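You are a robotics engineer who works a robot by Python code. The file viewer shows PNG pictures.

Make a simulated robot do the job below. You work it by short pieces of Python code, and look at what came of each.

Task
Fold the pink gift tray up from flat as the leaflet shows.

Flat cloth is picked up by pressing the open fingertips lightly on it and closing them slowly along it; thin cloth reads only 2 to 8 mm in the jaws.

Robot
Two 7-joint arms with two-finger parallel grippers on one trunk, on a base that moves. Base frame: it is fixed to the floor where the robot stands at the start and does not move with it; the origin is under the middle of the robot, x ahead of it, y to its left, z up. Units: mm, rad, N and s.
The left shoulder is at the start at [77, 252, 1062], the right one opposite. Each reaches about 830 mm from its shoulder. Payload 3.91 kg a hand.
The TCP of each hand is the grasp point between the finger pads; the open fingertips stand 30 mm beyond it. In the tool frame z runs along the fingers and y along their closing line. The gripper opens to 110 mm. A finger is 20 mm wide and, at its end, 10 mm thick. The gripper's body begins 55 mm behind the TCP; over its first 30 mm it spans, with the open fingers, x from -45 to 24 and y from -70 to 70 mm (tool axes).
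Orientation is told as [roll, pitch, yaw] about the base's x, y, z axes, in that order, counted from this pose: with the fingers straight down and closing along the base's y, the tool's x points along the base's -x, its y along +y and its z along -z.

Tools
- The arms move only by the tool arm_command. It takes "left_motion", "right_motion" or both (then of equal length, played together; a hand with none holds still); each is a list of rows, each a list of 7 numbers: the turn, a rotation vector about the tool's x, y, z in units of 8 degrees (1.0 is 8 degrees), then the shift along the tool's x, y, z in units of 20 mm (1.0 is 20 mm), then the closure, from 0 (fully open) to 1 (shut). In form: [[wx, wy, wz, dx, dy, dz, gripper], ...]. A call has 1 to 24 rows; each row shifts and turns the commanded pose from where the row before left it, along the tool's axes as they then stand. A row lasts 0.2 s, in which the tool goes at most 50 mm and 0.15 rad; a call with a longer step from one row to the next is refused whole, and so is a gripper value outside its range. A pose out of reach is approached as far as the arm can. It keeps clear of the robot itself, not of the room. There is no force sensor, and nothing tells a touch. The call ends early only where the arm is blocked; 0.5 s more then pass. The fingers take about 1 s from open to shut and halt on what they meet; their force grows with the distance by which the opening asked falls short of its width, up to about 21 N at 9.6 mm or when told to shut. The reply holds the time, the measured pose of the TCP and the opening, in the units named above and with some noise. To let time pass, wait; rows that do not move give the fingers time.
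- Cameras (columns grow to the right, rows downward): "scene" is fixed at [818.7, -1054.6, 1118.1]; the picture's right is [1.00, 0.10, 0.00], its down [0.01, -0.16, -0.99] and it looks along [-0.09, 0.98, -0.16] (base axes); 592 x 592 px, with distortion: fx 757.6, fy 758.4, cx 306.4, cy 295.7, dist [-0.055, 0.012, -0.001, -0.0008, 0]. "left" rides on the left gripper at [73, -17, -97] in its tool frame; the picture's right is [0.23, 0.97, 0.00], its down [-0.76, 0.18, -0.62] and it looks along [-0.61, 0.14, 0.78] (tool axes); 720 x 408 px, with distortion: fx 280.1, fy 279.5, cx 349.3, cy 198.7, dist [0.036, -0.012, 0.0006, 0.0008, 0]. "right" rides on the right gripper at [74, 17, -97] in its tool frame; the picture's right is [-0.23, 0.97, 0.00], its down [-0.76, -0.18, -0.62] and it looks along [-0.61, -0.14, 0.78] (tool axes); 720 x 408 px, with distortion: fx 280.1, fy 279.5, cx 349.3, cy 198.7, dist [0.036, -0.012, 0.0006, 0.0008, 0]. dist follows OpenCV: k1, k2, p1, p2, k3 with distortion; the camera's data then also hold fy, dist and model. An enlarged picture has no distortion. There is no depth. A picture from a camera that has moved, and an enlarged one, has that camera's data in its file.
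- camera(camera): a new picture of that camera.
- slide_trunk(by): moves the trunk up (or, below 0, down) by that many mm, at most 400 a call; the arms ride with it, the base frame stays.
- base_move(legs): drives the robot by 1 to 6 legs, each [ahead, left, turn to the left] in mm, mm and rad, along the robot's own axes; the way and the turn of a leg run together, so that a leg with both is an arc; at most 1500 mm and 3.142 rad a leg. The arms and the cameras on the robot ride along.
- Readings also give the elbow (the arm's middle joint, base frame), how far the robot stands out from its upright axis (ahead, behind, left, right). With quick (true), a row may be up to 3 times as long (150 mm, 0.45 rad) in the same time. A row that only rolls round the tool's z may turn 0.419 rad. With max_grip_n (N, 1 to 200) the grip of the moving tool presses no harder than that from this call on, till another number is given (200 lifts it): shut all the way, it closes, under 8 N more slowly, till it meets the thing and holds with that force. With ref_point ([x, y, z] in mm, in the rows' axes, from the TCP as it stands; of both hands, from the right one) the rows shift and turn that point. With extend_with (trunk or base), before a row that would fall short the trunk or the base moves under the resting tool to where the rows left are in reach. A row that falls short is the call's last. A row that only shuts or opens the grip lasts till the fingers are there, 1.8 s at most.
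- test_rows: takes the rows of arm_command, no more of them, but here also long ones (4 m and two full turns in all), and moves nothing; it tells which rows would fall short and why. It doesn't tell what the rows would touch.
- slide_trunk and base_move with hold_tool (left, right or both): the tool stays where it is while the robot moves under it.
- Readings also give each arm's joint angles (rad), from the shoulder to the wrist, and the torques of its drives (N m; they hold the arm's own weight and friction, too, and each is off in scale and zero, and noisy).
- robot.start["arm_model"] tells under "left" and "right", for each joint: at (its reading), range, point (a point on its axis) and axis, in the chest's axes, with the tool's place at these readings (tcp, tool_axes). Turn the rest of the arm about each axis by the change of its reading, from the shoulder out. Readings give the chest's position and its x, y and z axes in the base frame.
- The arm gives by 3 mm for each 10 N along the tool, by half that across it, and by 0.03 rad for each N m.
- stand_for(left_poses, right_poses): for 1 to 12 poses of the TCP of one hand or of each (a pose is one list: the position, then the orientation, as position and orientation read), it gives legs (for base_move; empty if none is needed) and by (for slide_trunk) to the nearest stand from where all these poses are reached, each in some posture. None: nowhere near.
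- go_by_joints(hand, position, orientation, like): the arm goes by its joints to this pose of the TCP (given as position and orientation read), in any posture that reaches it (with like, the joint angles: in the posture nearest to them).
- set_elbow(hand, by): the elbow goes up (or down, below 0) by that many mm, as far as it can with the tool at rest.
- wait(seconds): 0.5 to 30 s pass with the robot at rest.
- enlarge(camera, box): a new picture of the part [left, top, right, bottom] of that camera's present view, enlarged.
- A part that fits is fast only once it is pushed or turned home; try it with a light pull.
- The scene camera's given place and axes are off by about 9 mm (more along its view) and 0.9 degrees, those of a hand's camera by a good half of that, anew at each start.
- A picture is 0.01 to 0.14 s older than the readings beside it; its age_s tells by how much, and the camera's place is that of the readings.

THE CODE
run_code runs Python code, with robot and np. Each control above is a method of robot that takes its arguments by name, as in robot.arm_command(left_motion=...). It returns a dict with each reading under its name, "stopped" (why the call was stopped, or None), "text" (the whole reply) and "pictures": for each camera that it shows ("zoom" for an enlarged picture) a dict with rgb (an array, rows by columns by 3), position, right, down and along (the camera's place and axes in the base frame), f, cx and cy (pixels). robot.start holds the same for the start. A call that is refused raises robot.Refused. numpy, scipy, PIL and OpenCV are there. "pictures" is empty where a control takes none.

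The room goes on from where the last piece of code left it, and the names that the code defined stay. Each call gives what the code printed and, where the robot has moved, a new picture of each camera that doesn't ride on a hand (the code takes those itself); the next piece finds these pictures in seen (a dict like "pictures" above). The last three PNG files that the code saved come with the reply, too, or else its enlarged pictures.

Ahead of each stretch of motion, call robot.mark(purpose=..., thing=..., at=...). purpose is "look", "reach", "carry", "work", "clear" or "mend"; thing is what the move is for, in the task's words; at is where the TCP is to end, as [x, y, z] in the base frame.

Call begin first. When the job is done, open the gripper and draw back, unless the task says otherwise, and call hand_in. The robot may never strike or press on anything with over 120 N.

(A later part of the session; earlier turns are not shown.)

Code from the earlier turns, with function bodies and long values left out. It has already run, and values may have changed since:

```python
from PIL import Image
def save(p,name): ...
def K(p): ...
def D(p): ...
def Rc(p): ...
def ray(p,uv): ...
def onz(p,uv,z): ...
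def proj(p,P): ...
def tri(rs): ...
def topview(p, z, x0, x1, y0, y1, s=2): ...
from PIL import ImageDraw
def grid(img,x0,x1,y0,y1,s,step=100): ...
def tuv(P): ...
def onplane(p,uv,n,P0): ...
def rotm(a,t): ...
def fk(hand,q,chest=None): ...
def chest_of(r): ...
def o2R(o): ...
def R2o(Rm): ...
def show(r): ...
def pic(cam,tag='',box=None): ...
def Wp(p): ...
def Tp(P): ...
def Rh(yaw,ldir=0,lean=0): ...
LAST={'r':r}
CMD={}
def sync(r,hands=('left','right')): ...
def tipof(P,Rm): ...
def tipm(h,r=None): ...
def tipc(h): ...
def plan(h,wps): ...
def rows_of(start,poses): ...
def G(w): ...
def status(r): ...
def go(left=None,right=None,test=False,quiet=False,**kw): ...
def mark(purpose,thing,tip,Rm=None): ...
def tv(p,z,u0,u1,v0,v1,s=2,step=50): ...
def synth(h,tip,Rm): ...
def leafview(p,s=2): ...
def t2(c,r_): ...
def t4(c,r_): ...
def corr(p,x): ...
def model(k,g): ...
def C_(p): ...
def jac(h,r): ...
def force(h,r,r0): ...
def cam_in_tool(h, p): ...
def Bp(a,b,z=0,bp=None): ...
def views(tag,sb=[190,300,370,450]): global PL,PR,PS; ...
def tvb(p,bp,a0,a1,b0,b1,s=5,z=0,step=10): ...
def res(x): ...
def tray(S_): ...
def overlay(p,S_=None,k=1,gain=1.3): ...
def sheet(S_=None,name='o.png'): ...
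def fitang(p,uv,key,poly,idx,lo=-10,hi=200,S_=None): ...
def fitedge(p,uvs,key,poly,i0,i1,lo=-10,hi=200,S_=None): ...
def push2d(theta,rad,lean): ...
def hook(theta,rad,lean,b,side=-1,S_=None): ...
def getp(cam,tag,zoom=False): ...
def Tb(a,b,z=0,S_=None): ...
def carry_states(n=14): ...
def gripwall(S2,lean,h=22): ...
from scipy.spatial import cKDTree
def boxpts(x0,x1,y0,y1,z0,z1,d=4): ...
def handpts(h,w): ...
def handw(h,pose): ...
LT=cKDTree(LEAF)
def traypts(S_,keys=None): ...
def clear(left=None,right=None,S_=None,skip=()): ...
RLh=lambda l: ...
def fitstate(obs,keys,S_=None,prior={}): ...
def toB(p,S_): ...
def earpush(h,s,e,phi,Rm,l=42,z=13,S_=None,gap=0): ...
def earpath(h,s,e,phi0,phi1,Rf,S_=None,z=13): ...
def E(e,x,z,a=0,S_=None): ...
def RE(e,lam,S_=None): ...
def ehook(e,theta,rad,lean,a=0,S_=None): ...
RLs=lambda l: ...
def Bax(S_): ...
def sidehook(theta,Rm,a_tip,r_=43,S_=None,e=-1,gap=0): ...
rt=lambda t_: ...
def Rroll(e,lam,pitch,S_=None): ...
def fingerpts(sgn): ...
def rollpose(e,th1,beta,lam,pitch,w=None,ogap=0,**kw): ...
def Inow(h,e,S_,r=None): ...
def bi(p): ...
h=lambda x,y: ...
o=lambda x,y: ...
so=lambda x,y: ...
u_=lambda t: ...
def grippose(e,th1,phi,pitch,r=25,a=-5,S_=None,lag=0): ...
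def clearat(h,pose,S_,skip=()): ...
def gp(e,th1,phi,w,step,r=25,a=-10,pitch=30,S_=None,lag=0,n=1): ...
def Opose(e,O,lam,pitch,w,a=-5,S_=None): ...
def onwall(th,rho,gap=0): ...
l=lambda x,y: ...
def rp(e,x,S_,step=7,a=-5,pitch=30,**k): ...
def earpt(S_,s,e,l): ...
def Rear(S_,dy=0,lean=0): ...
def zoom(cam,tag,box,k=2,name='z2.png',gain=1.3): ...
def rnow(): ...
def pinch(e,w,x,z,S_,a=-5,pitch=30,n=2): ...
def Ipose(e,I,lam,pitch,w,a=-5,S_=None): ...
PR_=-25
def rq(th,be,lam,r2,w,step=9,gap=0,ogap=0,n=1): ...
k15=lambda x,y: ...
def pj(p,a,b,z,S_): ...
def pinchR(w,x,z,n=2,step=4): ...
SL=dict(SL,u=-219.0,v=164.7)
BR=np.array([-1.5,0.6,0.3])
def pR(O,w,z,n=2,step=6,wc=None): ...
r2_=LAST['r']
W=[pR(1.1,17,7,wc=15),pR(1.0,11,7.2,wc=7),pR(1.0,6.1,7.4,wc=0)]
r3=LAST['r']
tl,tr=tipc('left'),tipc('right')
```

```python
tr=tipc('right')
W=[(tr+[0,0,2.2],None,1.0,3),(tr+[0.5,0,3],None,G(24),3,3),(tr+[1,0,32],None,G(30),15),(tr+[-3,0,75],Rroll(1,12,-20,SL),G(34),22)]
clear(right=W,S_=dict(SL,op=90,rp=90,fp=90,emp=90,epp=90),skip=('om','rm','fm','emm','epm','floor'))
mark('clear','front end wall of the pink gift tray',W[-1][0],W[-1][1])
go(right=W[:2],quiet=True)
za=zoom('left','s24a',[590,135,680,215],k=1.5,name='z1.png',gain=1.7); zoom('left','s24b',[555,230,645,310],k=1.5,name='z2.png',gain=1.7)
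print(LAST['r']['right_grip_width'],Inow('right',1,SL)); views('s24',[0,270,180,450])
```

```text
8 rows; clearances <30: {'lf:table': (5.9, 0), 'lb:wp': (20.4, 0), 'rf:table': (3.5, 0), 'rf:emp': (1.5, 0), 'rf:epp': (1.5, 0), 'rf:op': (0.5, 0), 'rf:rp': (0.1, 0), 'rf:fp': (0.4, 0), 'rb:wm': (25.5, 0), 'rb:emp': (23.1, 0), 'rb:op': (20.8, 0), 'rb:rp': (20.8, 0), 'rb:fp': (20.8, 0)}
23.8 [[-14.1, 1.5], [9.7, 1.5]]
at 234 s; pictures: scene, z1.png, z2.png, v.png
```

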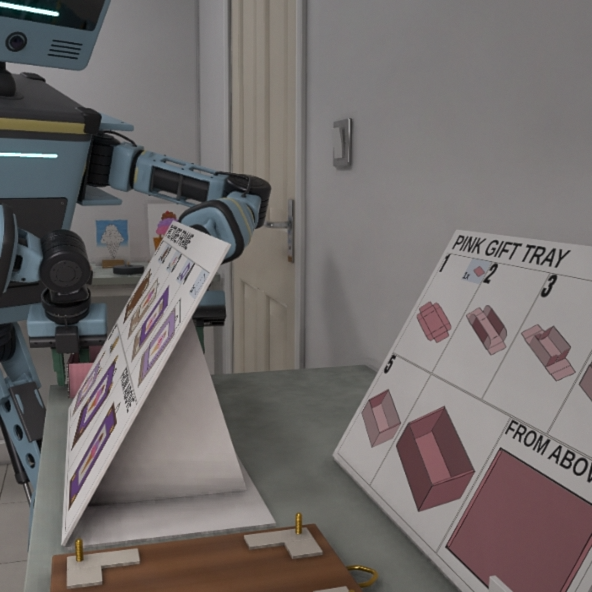

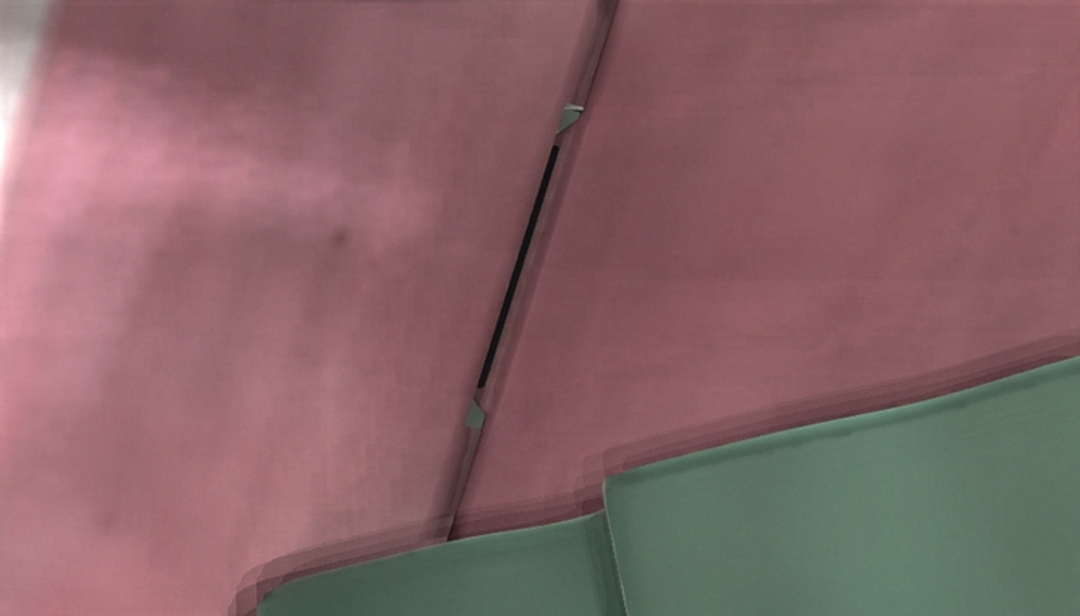

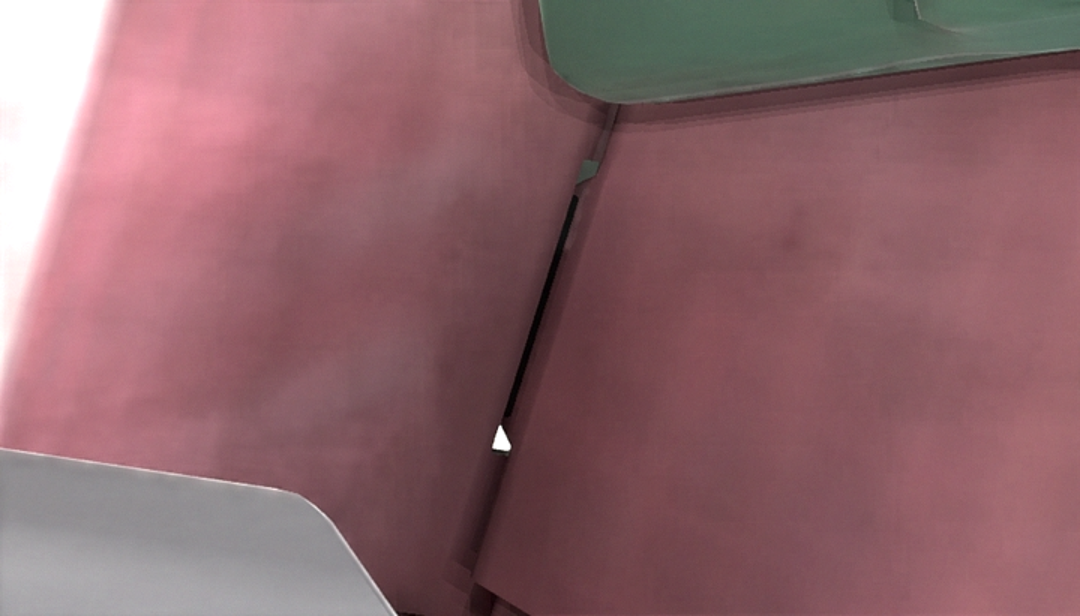

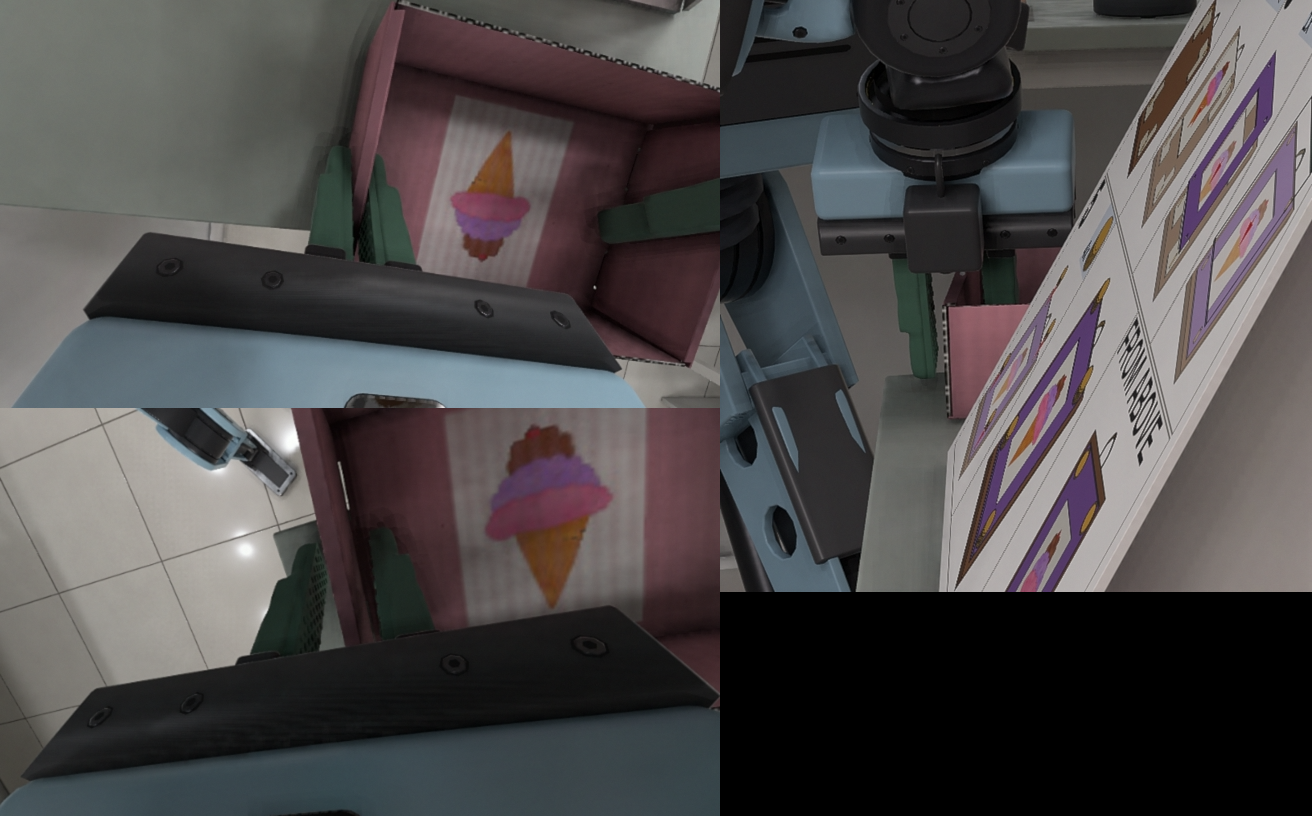

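```python
go(right=W[2:])
SF=dict(SL,op=89.5,rp=90,fp=90,emp=90,epp=90)
views('s25',[0,270,180,450])
def tabzoom(cam,e,S_,tag,hw=42):
    P_=PL if cam=='left' else PR; out=[]
    for i,a in enumerate((35,-35)):
        c=proj(C_(P_),Wp(Tb(a,e*90,0,S_)))[0]; print(c.round())
        x0=int(np.clip(c[0]-hw,0,720-2*hw)); y0=int(np.clip(c[1]-hw*0.85,0,408-1.7*hw))
        out.append(zoom(cam,tag+str(i),[x0,y0,x0+2*hw,int(y0+1.7*hw)],k=1.5,name='z%d.png'%(i+1),gain=1.7))
    return out
ZZ=tabzoom('right',-1,SF,'s25')
```

```text
left tip [-124.7  154.2  816.2] m-c [ 2.1 -0.3  5.3] rot [0.1 0.4 0. ] w 5.8 elbow [  33.  522. 1079.] q [ 1.7   0.58 -1.69  1.79 -2.22  0.92  0.72]
right tip [-316.4  175.6  878.8] m-c [-0.4  0.7 -1.7] rot [-0.   0.4 -0.1] w 34.6 elbow [-663.   34. 1109.] q [ 1.78  0.7  -1.58  1.95 -1.5   1.18 -1.3 ]
[572.  35.]
[570. 130.]
at 236 s; pictures: scene, v.png, z1.png, z2.png
```

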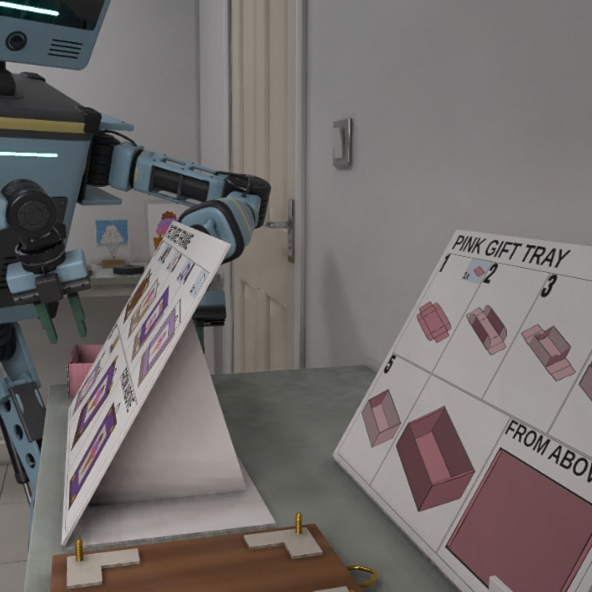

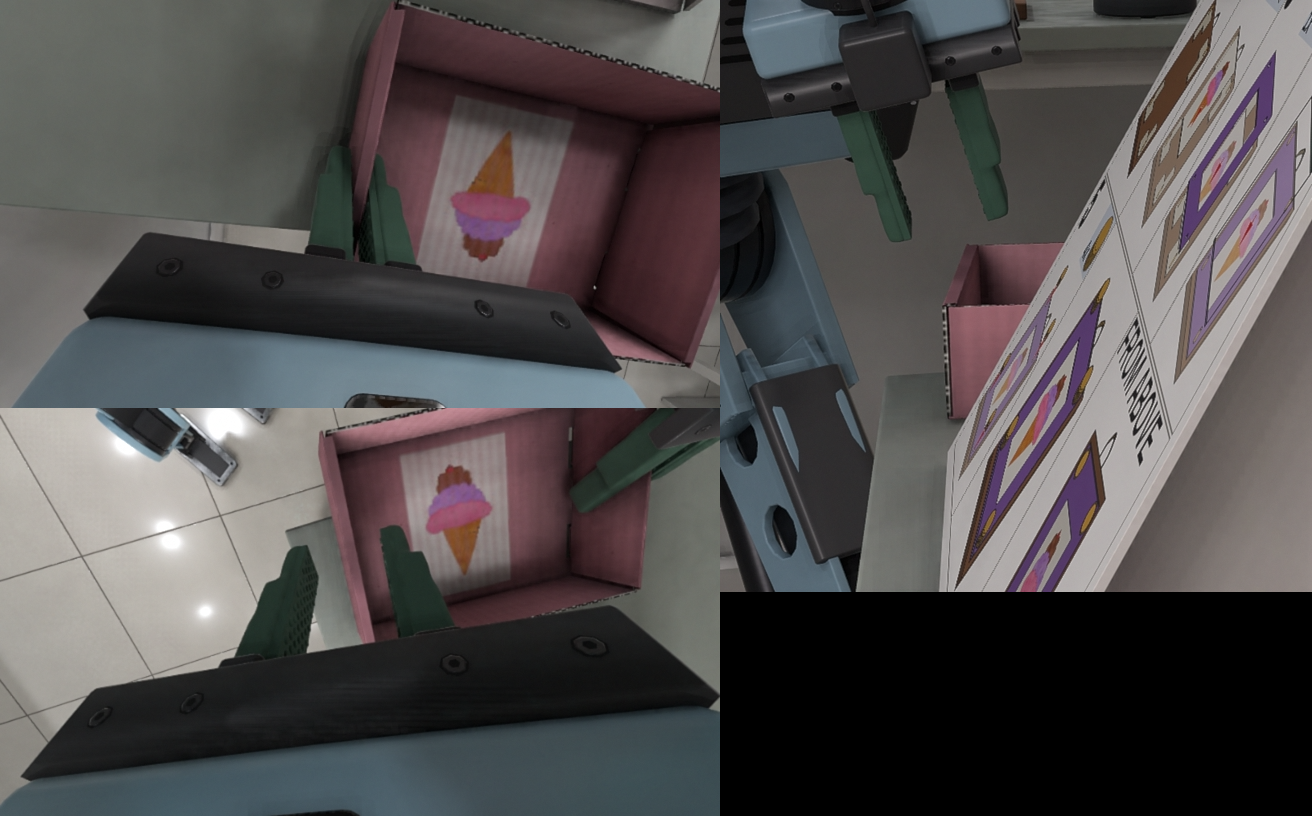

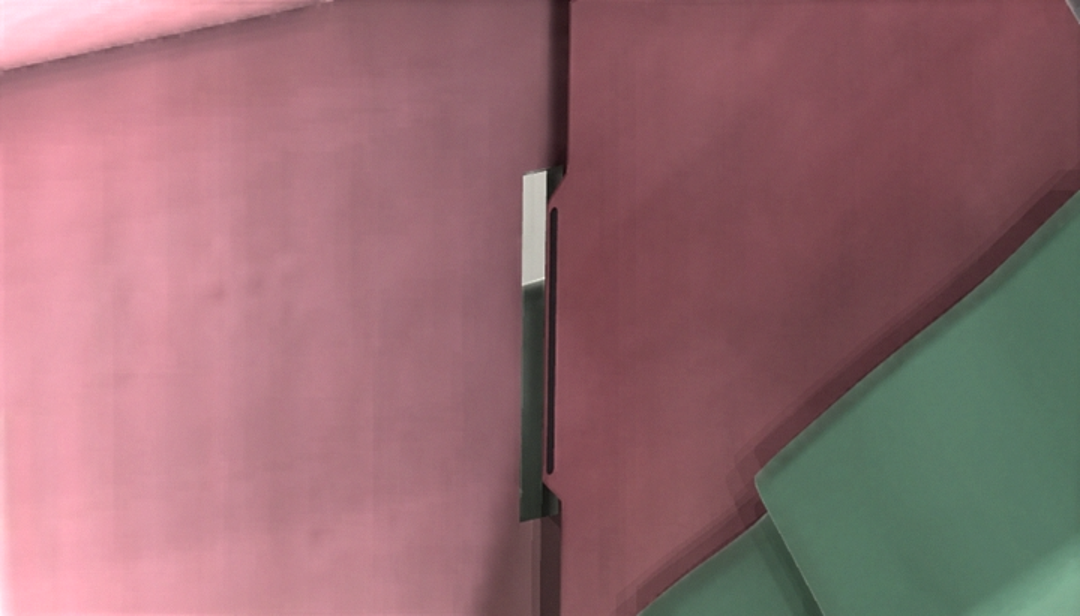

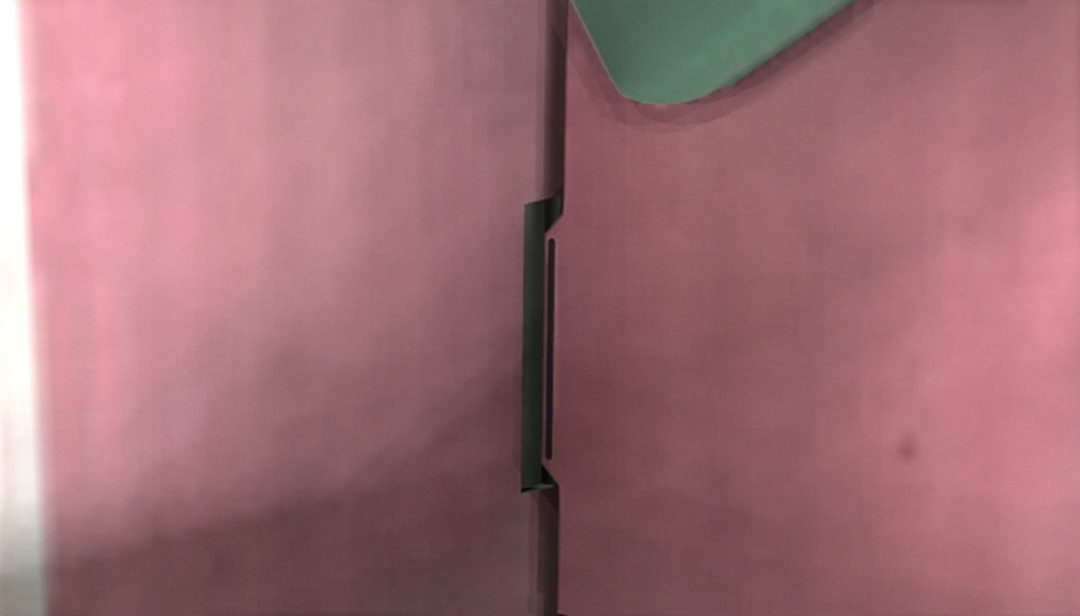

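```python
zoom('left','s25c',[365,0,435,50],k=1.5,name='z1.png',gain=1.5); zoom('right','s25d',[605,150,675,210],k=1.5,name='z2.png',gain=1.7); zoom('right','s25e',[300,5,370,60],k=1.5,name='z3.png',gain=1.5)
```

```text
at 236 s; pictures: z1.png, z2.png, z3.png
```

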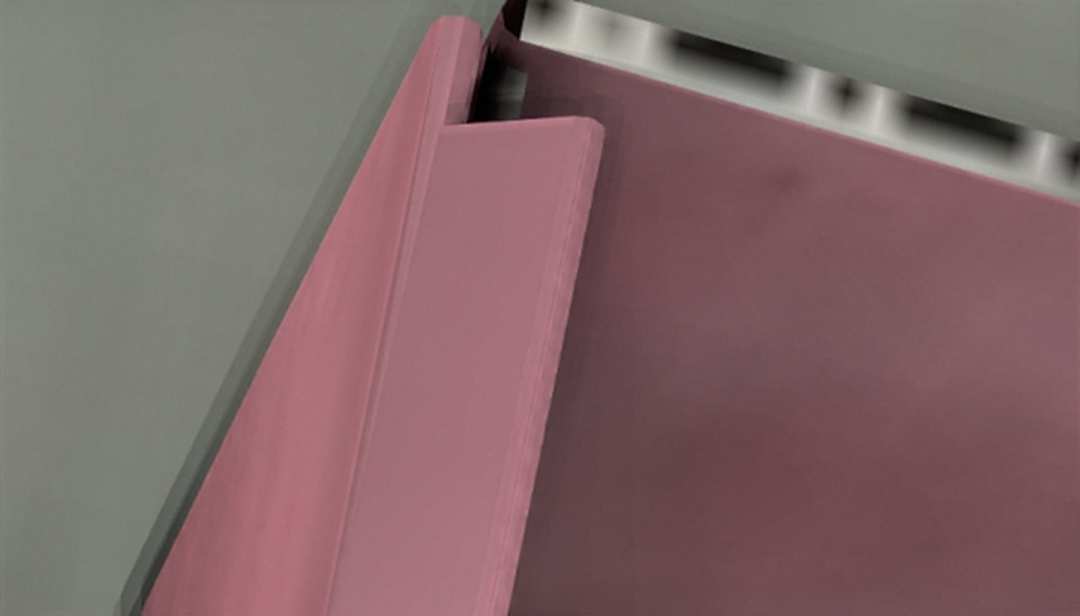

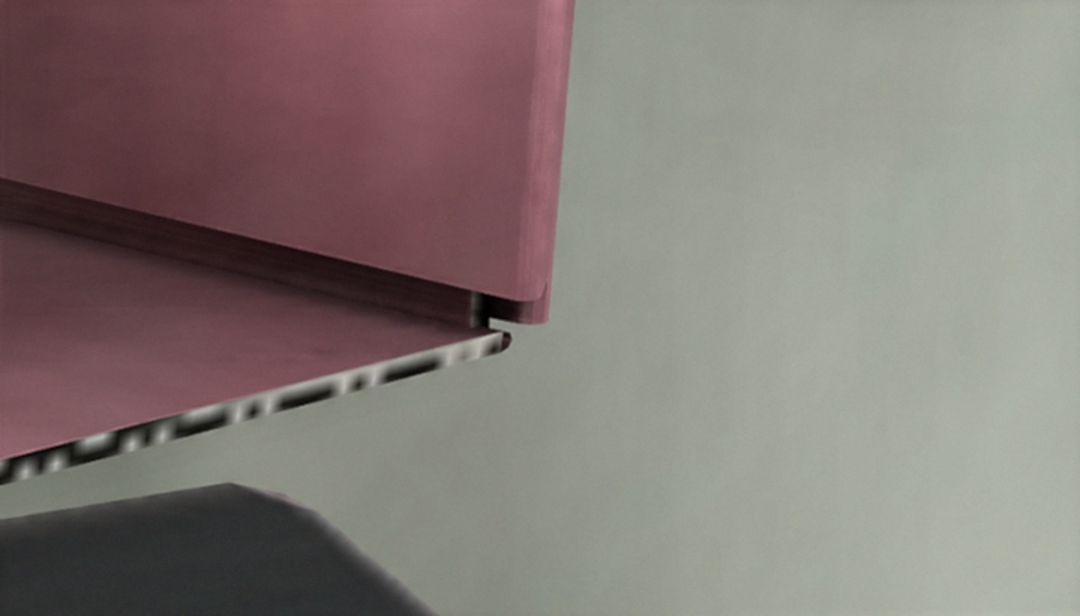

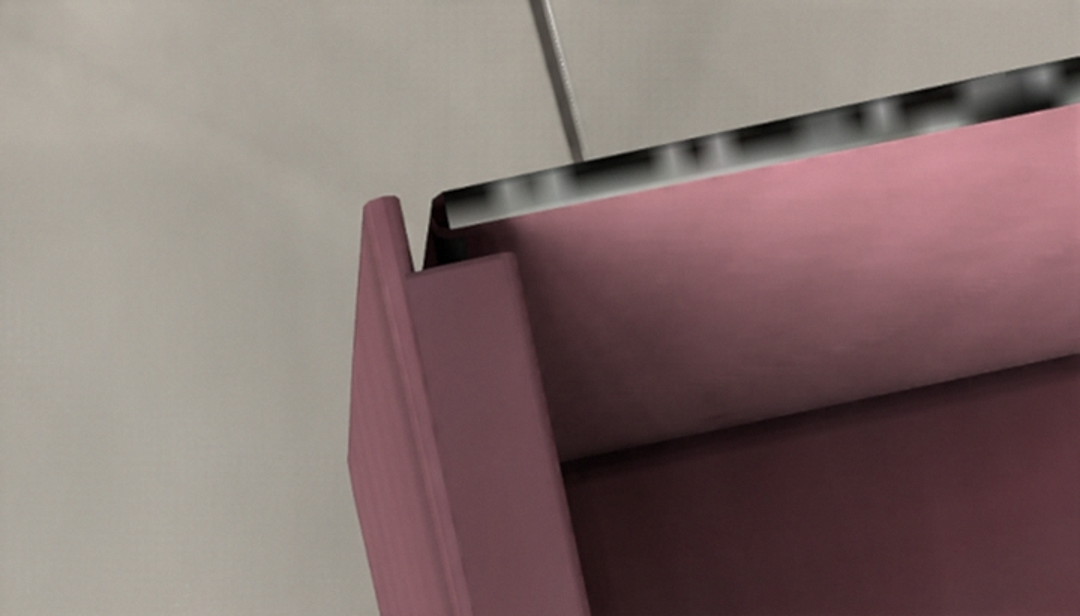

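```python
zr=pic('right','s25f',[380,10,660,220])
SF=fitstate([(PR,np.array([400,455-408.]),(55.7,39.5)),(PR,np.array([503,433-408.]),(55.7,-39.5)),(PR,np.array([510,580-408.]),(-55.7,-39.5))],['u','v','ang'],SF)
print(Inow('left',-1,SF))
SF=dict(SF,u=-218.3,v=164.5,ang=86.5,rm=52,fm=128)
rl=LAST['r']; Lp=[np.array(rl['left_position']),o2R(rl['left_orientation']),G(6)]
Lf,Lb=handw('left',Lp); LK=cKDTree(np.vstack([Lf,Lb]))
res=[]
for a in (-25,-35,-45,-55):
  for dy in (-30,-15,0,15,30,45,60,-90):
    for lb in (10,15,20,25,30,35):
      for la in (-20,-10,0,10):
        yaw=SF['ang']-90+dy
        ld=np.degrees(np.arctan2(np.tan(np.radians(lb)),np.tan(np.radians(la)))); ln=np.degrees(np.arctan(np.hypot(np.tan(np.radians(lb)),np.tan(np.radians(la)))))
        Rm=Rh(yaw,SF['ang']+ld,ln); t=E(-1,-3.5,52,a,SF); f,b=handw('right',[Wp(t)-30*Rm[:,2],Rm,1.0]); X=np.vstack([f,b])[::3]
        res.append((a,dy,lb,la,round(ln,1),round(LK.query(X,distance_upper_bound=60)[0].min(),1),round(LT.query(X,distance_upper_bound=60)[0].min(),1)))
ok=[r for r in res if r[5]>10 and r[6]>18]
for r in sorted(ok,key=lambda r:(r[4],-min(r[5],r[6]-8)))[:25]: print(r)
```

```text
{'u': -220.6, 'v': 162.1, 'ang': 85.9} res [-1.4  0.5  1.6 -0.9 -0.2  0.6]
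[[-1.8, 9.6], [4.0, 9.6]]
(-55, 30, 25, 0, np.float64(25.0), np.float64(11.1), np.float64(23.6))
(-45, 15, 30, 0, np.float64(30.0), np.float64(14.9), np.float64(24.4))
(-45, 30, 30, 0, np.float64(30.0), np.float64(13.2), np.float64(26.5))
(-45, 0, 30, 0, np.float64(30.0), np.float64(12.1), np.float64(28.2))
(-35, 15, 30, 0, np.float64(30.0), np.float64(11.2), np.float64(34.1))
(-55, 30, 30, 0, np.float64(30.0), np.float64(18.1), np.float64(18.7))
(-55, 0, 30, 0, np.float64(30.0), np.float64(12.6), np.float64(18.3))
(-35, 45, 30, 0, np.float64(30.0), np.float64(10.1), np.float64(25.9))
(-25, 15, 30, -10, np.float64(31.1), np.float64(13.6), np.float64(27.5))
(-55, 15, 30, 10, np.float64(31.1), np.float64(13.0), np.float64(33.4))
(-35, 0, 30, -10, np.float64(31.1), np.float64(12.3), np.float64(20.0))
(-35, 30, 30, -10, np.float64(31.1), np.float64(16.7), np.float64(19.8))
(-25, 30, 30, -10, np.float64(31.1), np.float64(11.4), np.float64(27.1))
(-25, 0, 30, -10, np.float64(31.1), np.float64(10.8), np.float64(27.5))
(-35, 15, 30, -10, np.float64(31.1), np.float64(15.6), np.float64(18.7))
(-35, -15, 30, -10, np.float64(31.1), np.float64(11.8), np.float64(18.6))
(-55, 0, 30, 10, np.float64(31.1), np.float64(10.4), np.float64(36.2))
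(-45, 0, 35, 0, np.float64(35.0), np.float64(17.7), np.float64(28.0))
(-45, 15, 35, 0, np.float64(35.0), np.float64(17.7), np.float64(24.0))
(-35, 45, 35, 0, np.float64(35.0), np.float64(15.4), np.float64(26.3))
(-45, -15, 35, 0, np.float64(35.0), np.float64(14.2), np.float64(25.3))
(-45, 30, 35, 0, np.float64(35.0), np.float64(13.9), np.float64(24.4))
(-55, -90, 35, 0, np.float64(35.0), np.float64(13.9), np.float64(26.1))
(-45, -30, 35, 0, np.float64(35.0), np.float64(12.4), np.float64(23.6))
(-45, -90, 35, 0, np.float64(35.0), np.float64(11.1), np.float64(36.1))
at 236 s; pictures: 456_zoom.png
```

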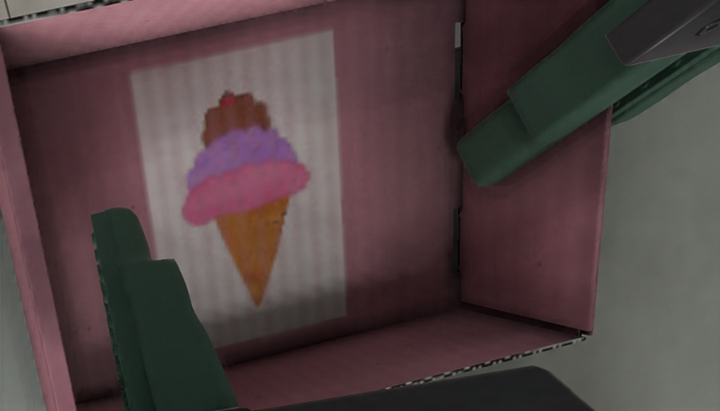

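```python
SF=dict(SF,u=-218.5,v=164.0)
Rp=Rh(SF['ang']-90,SF['ang']+90,31)
W=[(Tb(-15,10,88,SF),Rh(SF['ang']-130,SF['ang']+100,28),G(8),26),(E(-1,-22,76,-40,SF),Rp,1.0,22),(E(-1,-2,66,-42,SF),Rp,1.0,10)]
clear(right=W,S_=SF,skip=('emm','epm','emp','epp','floor')); go(right=W+[(E(-1,0,48,-42,SF),Rp,1.0,10)],test=True)
clear(right=W+[(E(-1,0,52,-42,SF),Rp,1.0,10)])
```

```text
17 rows; clearances <30: {'hands': (8.1, 16), 'lf:table': (5.9, 0), 'lf:wp': (29.4, 0), 'lf:om': (0.5, 0), 'lf:rm': (0.9, 0), 'lf:fm': (0.4, 0), 'lb:wp': (20.1, 0), 'lb:om': (18.6, 0), 'lb:rm': (16.2, 0), 'lb:fm': (16.2, 0), 'r:leaflet': (29.7, 16), 'rf:wm': (17.9, 16), 'rf:om': (12.8, 16), 'rf:rm': (8.9, 16), 'rf:fm': (8.9, 16), 'rf:op': (20.0, 1), 'rf:rp': (20.1, 1), 'rf:fp': (20.5, 1)}
19 rows: every row is in reach
19 rows; clearances <30: {'hands': (6.3, 18), 'lf:table': (5.9, 0), 'r:leaflet': (29.7, 16)}
at 236 s; pictures: scene
```

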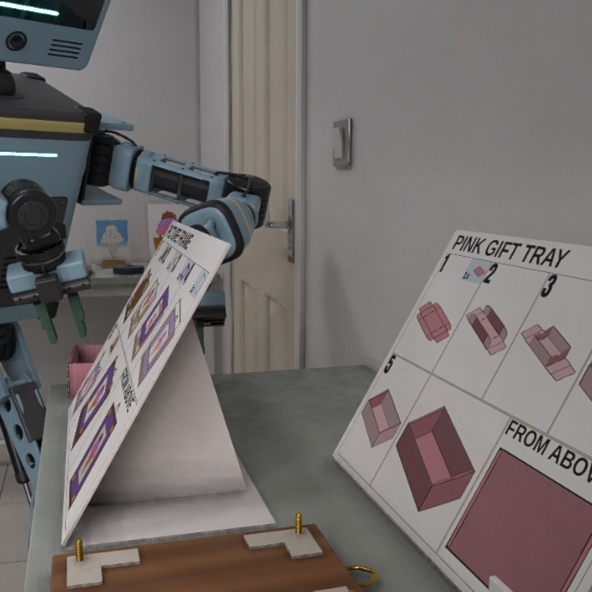

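```python
Rp=Rh(SF['ang']-80,SF['ang']+90,33); AP=-45
W=[(Tb(-15,10,88,SF),Rh(SF['ang']-128,SF['ang']+100,28),G(8),26),(E(-1,-24,76,AP+2,SF),Rp,1.0,22),(E(-1,-2,66,AP,SF)+[-1,0,0],Rp,1.0,10)]
keep=CMD['left']; CMD['left']=Lp; clear(right=W+[(E(-1,0,52,AP,SF),Rp,1.0,10)]); CMD['left']=keep
mark('reach','rim of the back end wall, to press its tabs home',W[-1][0],Rp)
go(right=W,max_grip_n=200); r4=LAST['r']
q=toB(tipm('right'),SF); print(q[0],-q[1]-95,q[2]+1)
views('s26',[100,200,300,420]); sheet(SF)
```

```text
20 rows; clearances <30: {'hands': (15.3, 18), 'lf:table': (11.1, 0), 'r:leaflet': (24.0, 17)}
left tip [-124.6  154.2  816.1] m-c [ 2.1 -0.4  5.2] rot [0.1 0.4 0. ] w 5.8 elbow [  33.  522. 1079.] q [ 1.7   0.58 -1.69  1.79 -2.22  0.93  0.72]
right tip [-129.9  111.6  864.8] m-c [-0.5 -1.8 -2.8] rot [-0.2 -0.1  0.1] w 0.3 elbow [-543.   58. 1119.] q [ 1.87  0.32 -1.76  1.56 -1.95  0.82 -2.82]
-46.85342410633348 -3.36051817957663 63.15798758362064
at 240 s; pictures: scene, v.png, o.png
```

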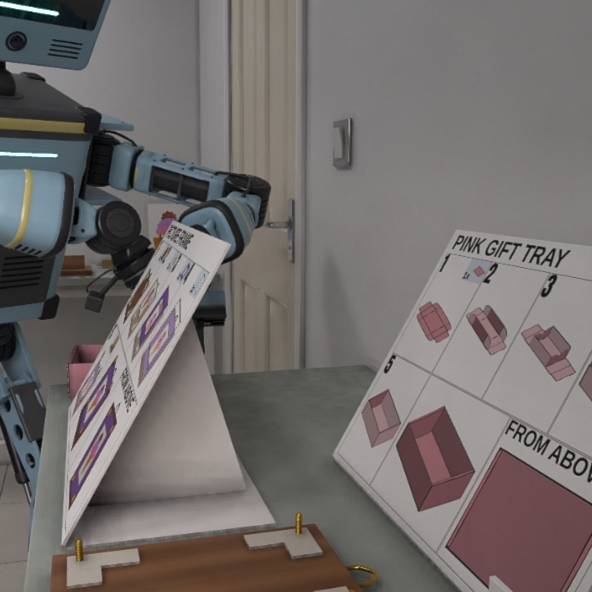

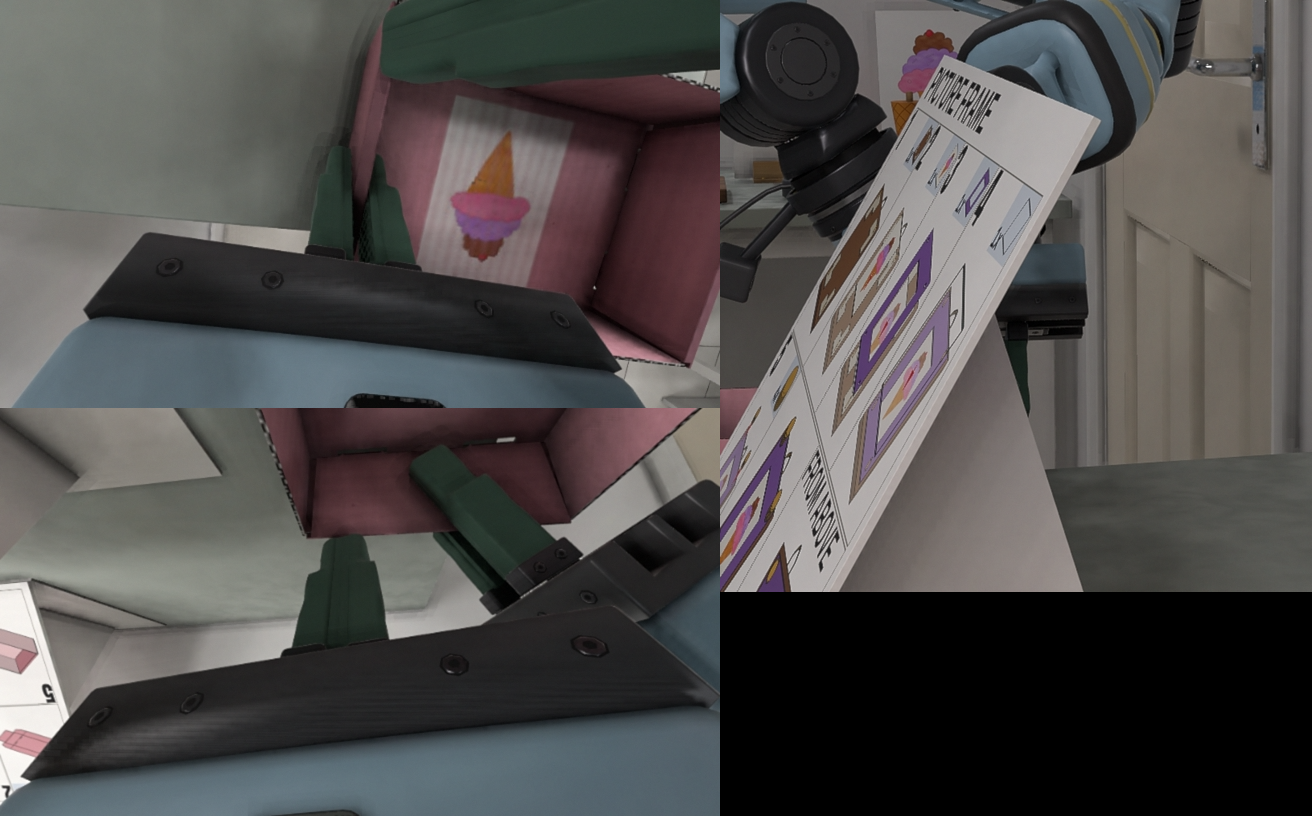

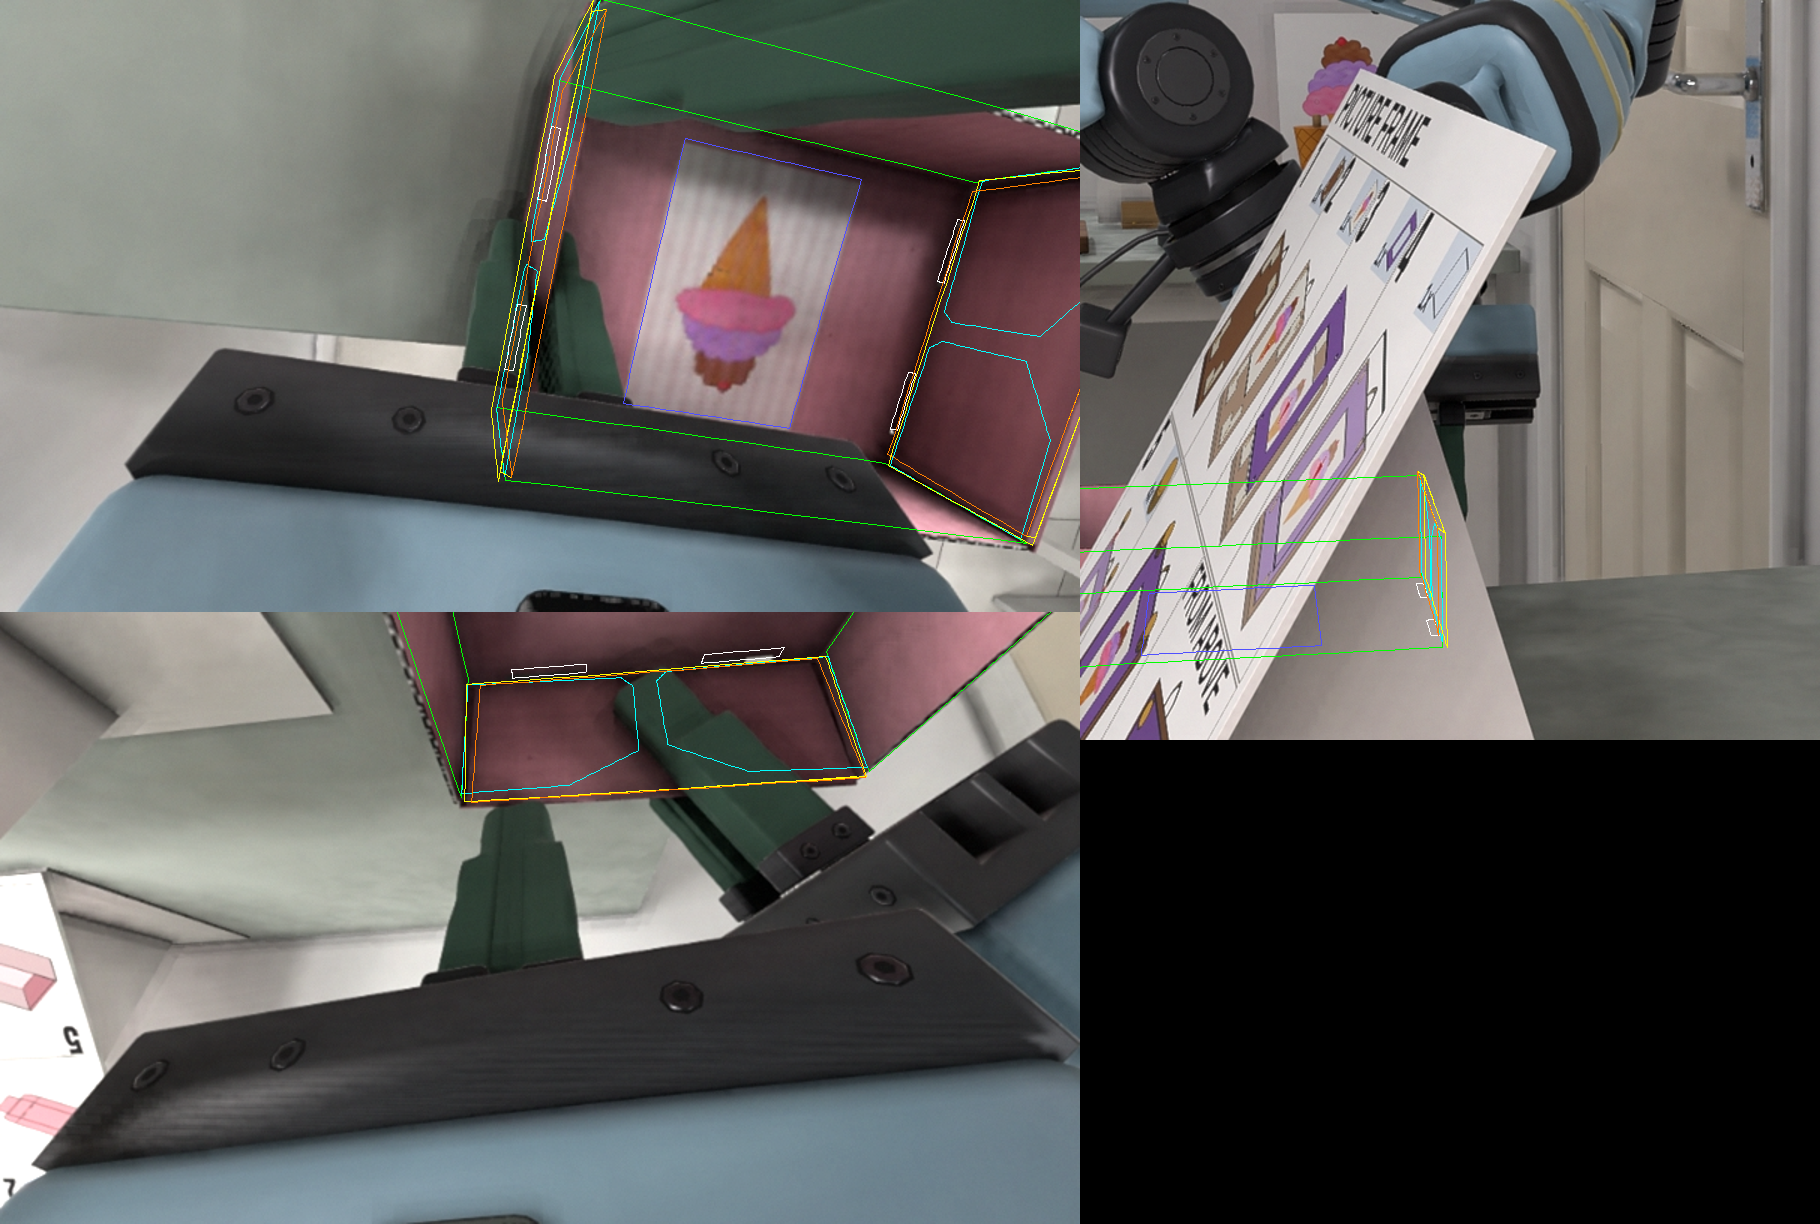

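```python
def fingerdraw(z,h='right',k=2,name='z1.png',S_=None):
    im=overlay(z,S_,k,gain=1.6); d=ImageDraw.Draw(im); r=LAST['r']; Rm=o2R(r[h+'_orientation']); P=np.array(r[h+'_position'])
    pts=[P+Rm@[x,y,30] for x,y in ((-10,-10),(10,-10),(10,10),(-10,10),(-10,-10))]
    d.line([tuple(x) for x in (proj(C_(z),np.array(pts))+.5)*k],fill=(255,0,0),width=1); im.save(name)
z=pic('left','s26a',[330,0,470,130]); fingerdraw(z,S_=SF)
z=pic('right','s26b',[290,10,450,150]); fingerdraw(z,S_=SF,name='z2.png')
```

```text
at 240 s; pictures: z1.png, z2.png
```

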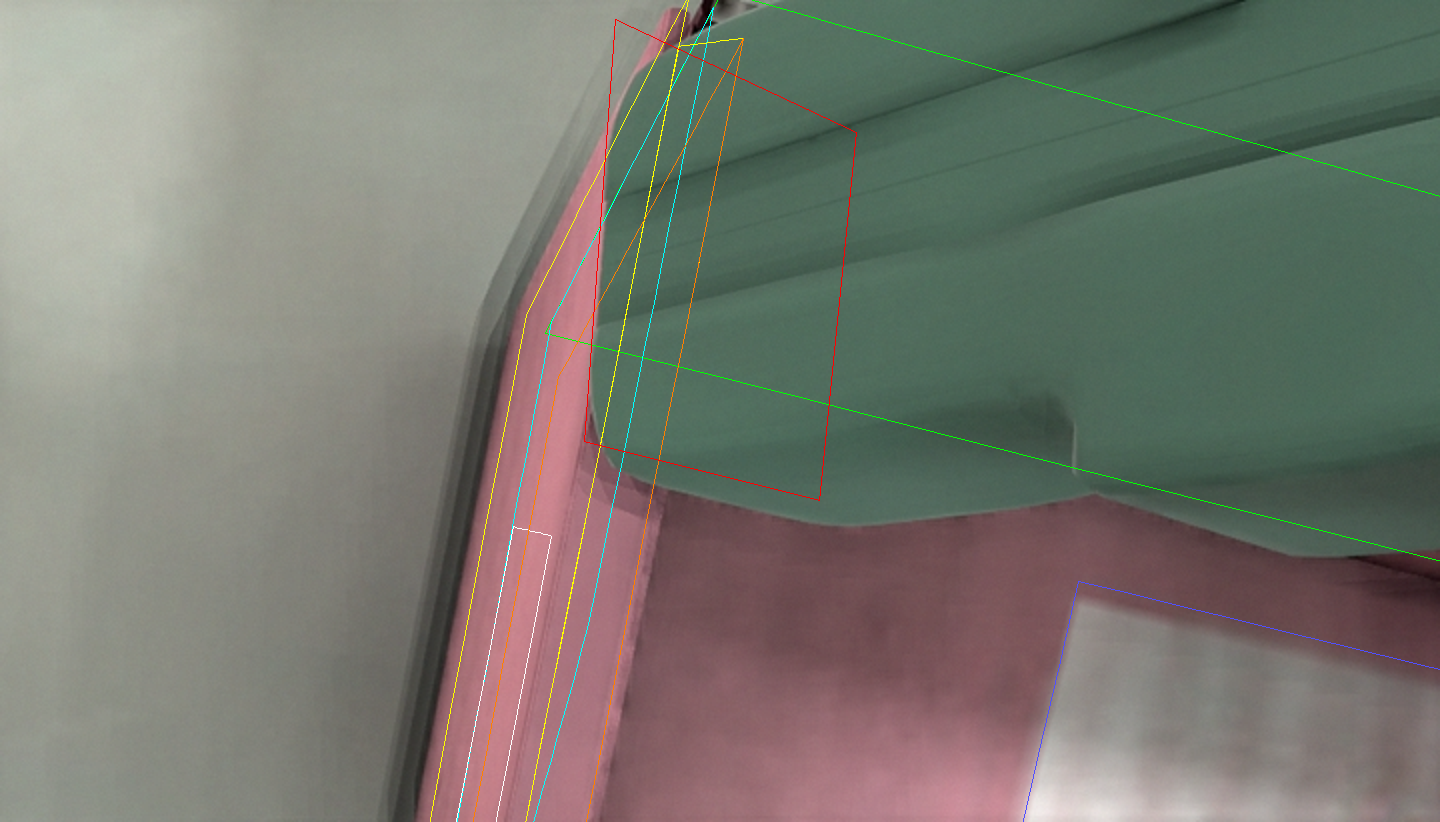

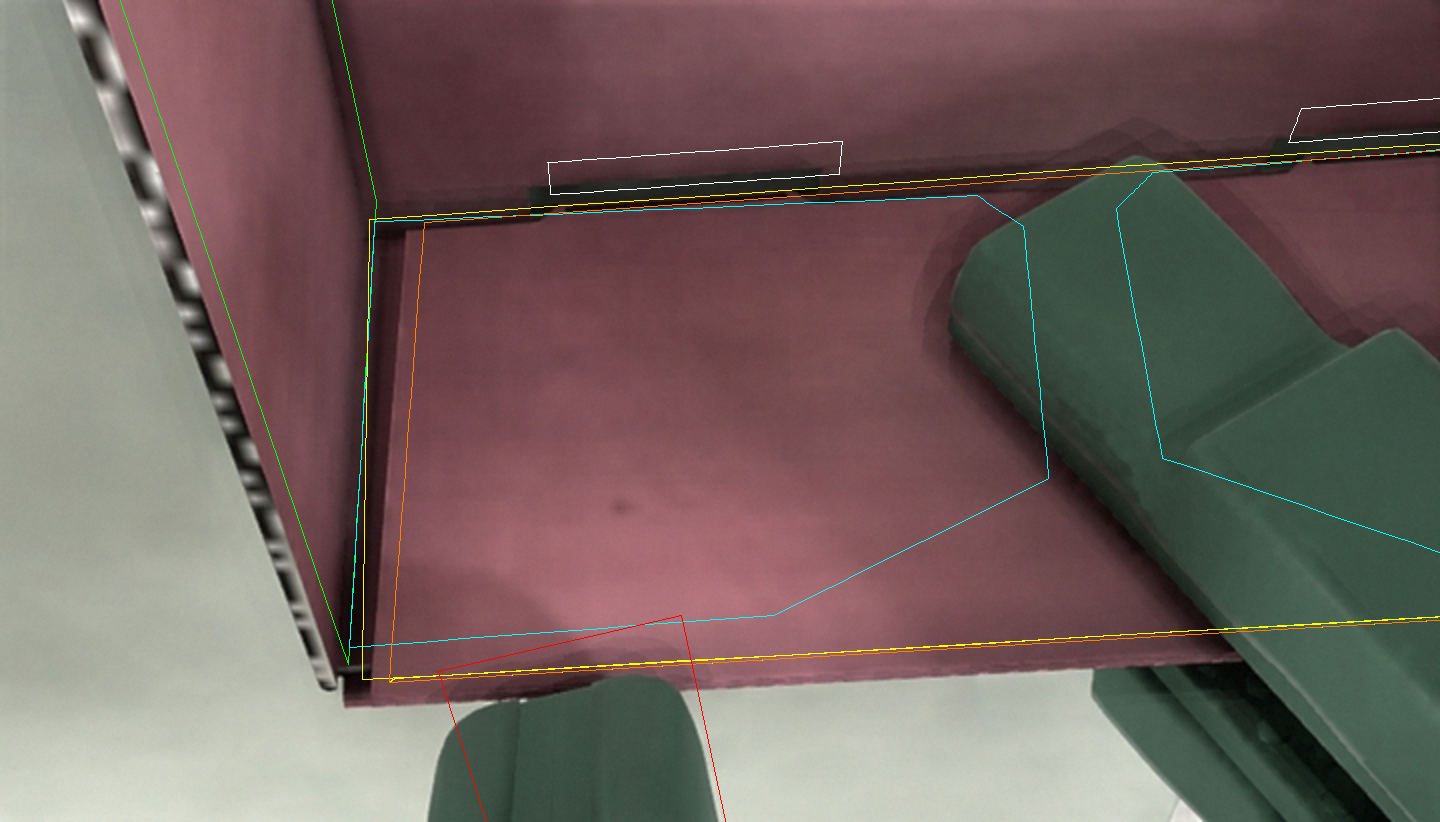

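```python
def backtabs(tag):
    global PR
    PR=pic('right',tag); ims=[]
    for i,a in enumerate((-35,35)):
        c=proj(C_(PR),Wp(Tb(a,-92,0,SF)))[0]
        z=pic('right',tag+str(i),[int(c[0]-42),max(0,int(c[1]-20)),int(c[0]+42),max(0,int(c[1]-20))+46]); ims.append(Image.fromarray(np.clip(z['rgb']*2.0,0,255).astype(np.uint8)).resize((1080,616),Image.BICUBIC).crop((0,100,1080,500)))
    Wd=Image.new('RGB',(1080,800)); Wd.paste(ims[0],(0,0)); Wd.paste(ims[1],(0,400)); Wd.save(tag+'.png')
backtabs('t0')
W=[(E(-1,-0.3,60,AP,SF),None,None,5),(E(-1,-0.6,52,AP,SF),None,None,2.5)]
mark('work','rim of the back end wall, pressed down so that its tabs enter the slots',W[-1][0],Rp)
go(right=W); q=toB(tipm('right'),SF); print(q[0],-q[1]-95,q[2]+1,force('right',LAST['r'],r4))
backtabs('t1'); views('s27',[100,200,300,420])
```

```text
left tip [-124.5  154.1  816. ] m-c [ 2.2 -0.4  5.1] rot [0.1 0.4 0. ] w 5.9 elbow [  35.  524. 1080.] q [ 1.7   0.58 -1.7   1.79 -2.22  0.92  0.72]
right tip [-126.5  112.4  858.9] m-c [ 0.6 -0.9  5.3] rot [-0.1 -0.6  0.1] w 0.3 elbow [-540.   55. 1114.] q [ 1.85  0.31 -1.76  1.53 -1.97  0.8  -2.82]
-45.89375956220153 0.024034113708410132 57.308873709488694 [  0.1  -1.  -10.3]
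at 242 s; pictures: scene, t0.png, t1.png, v.png
```

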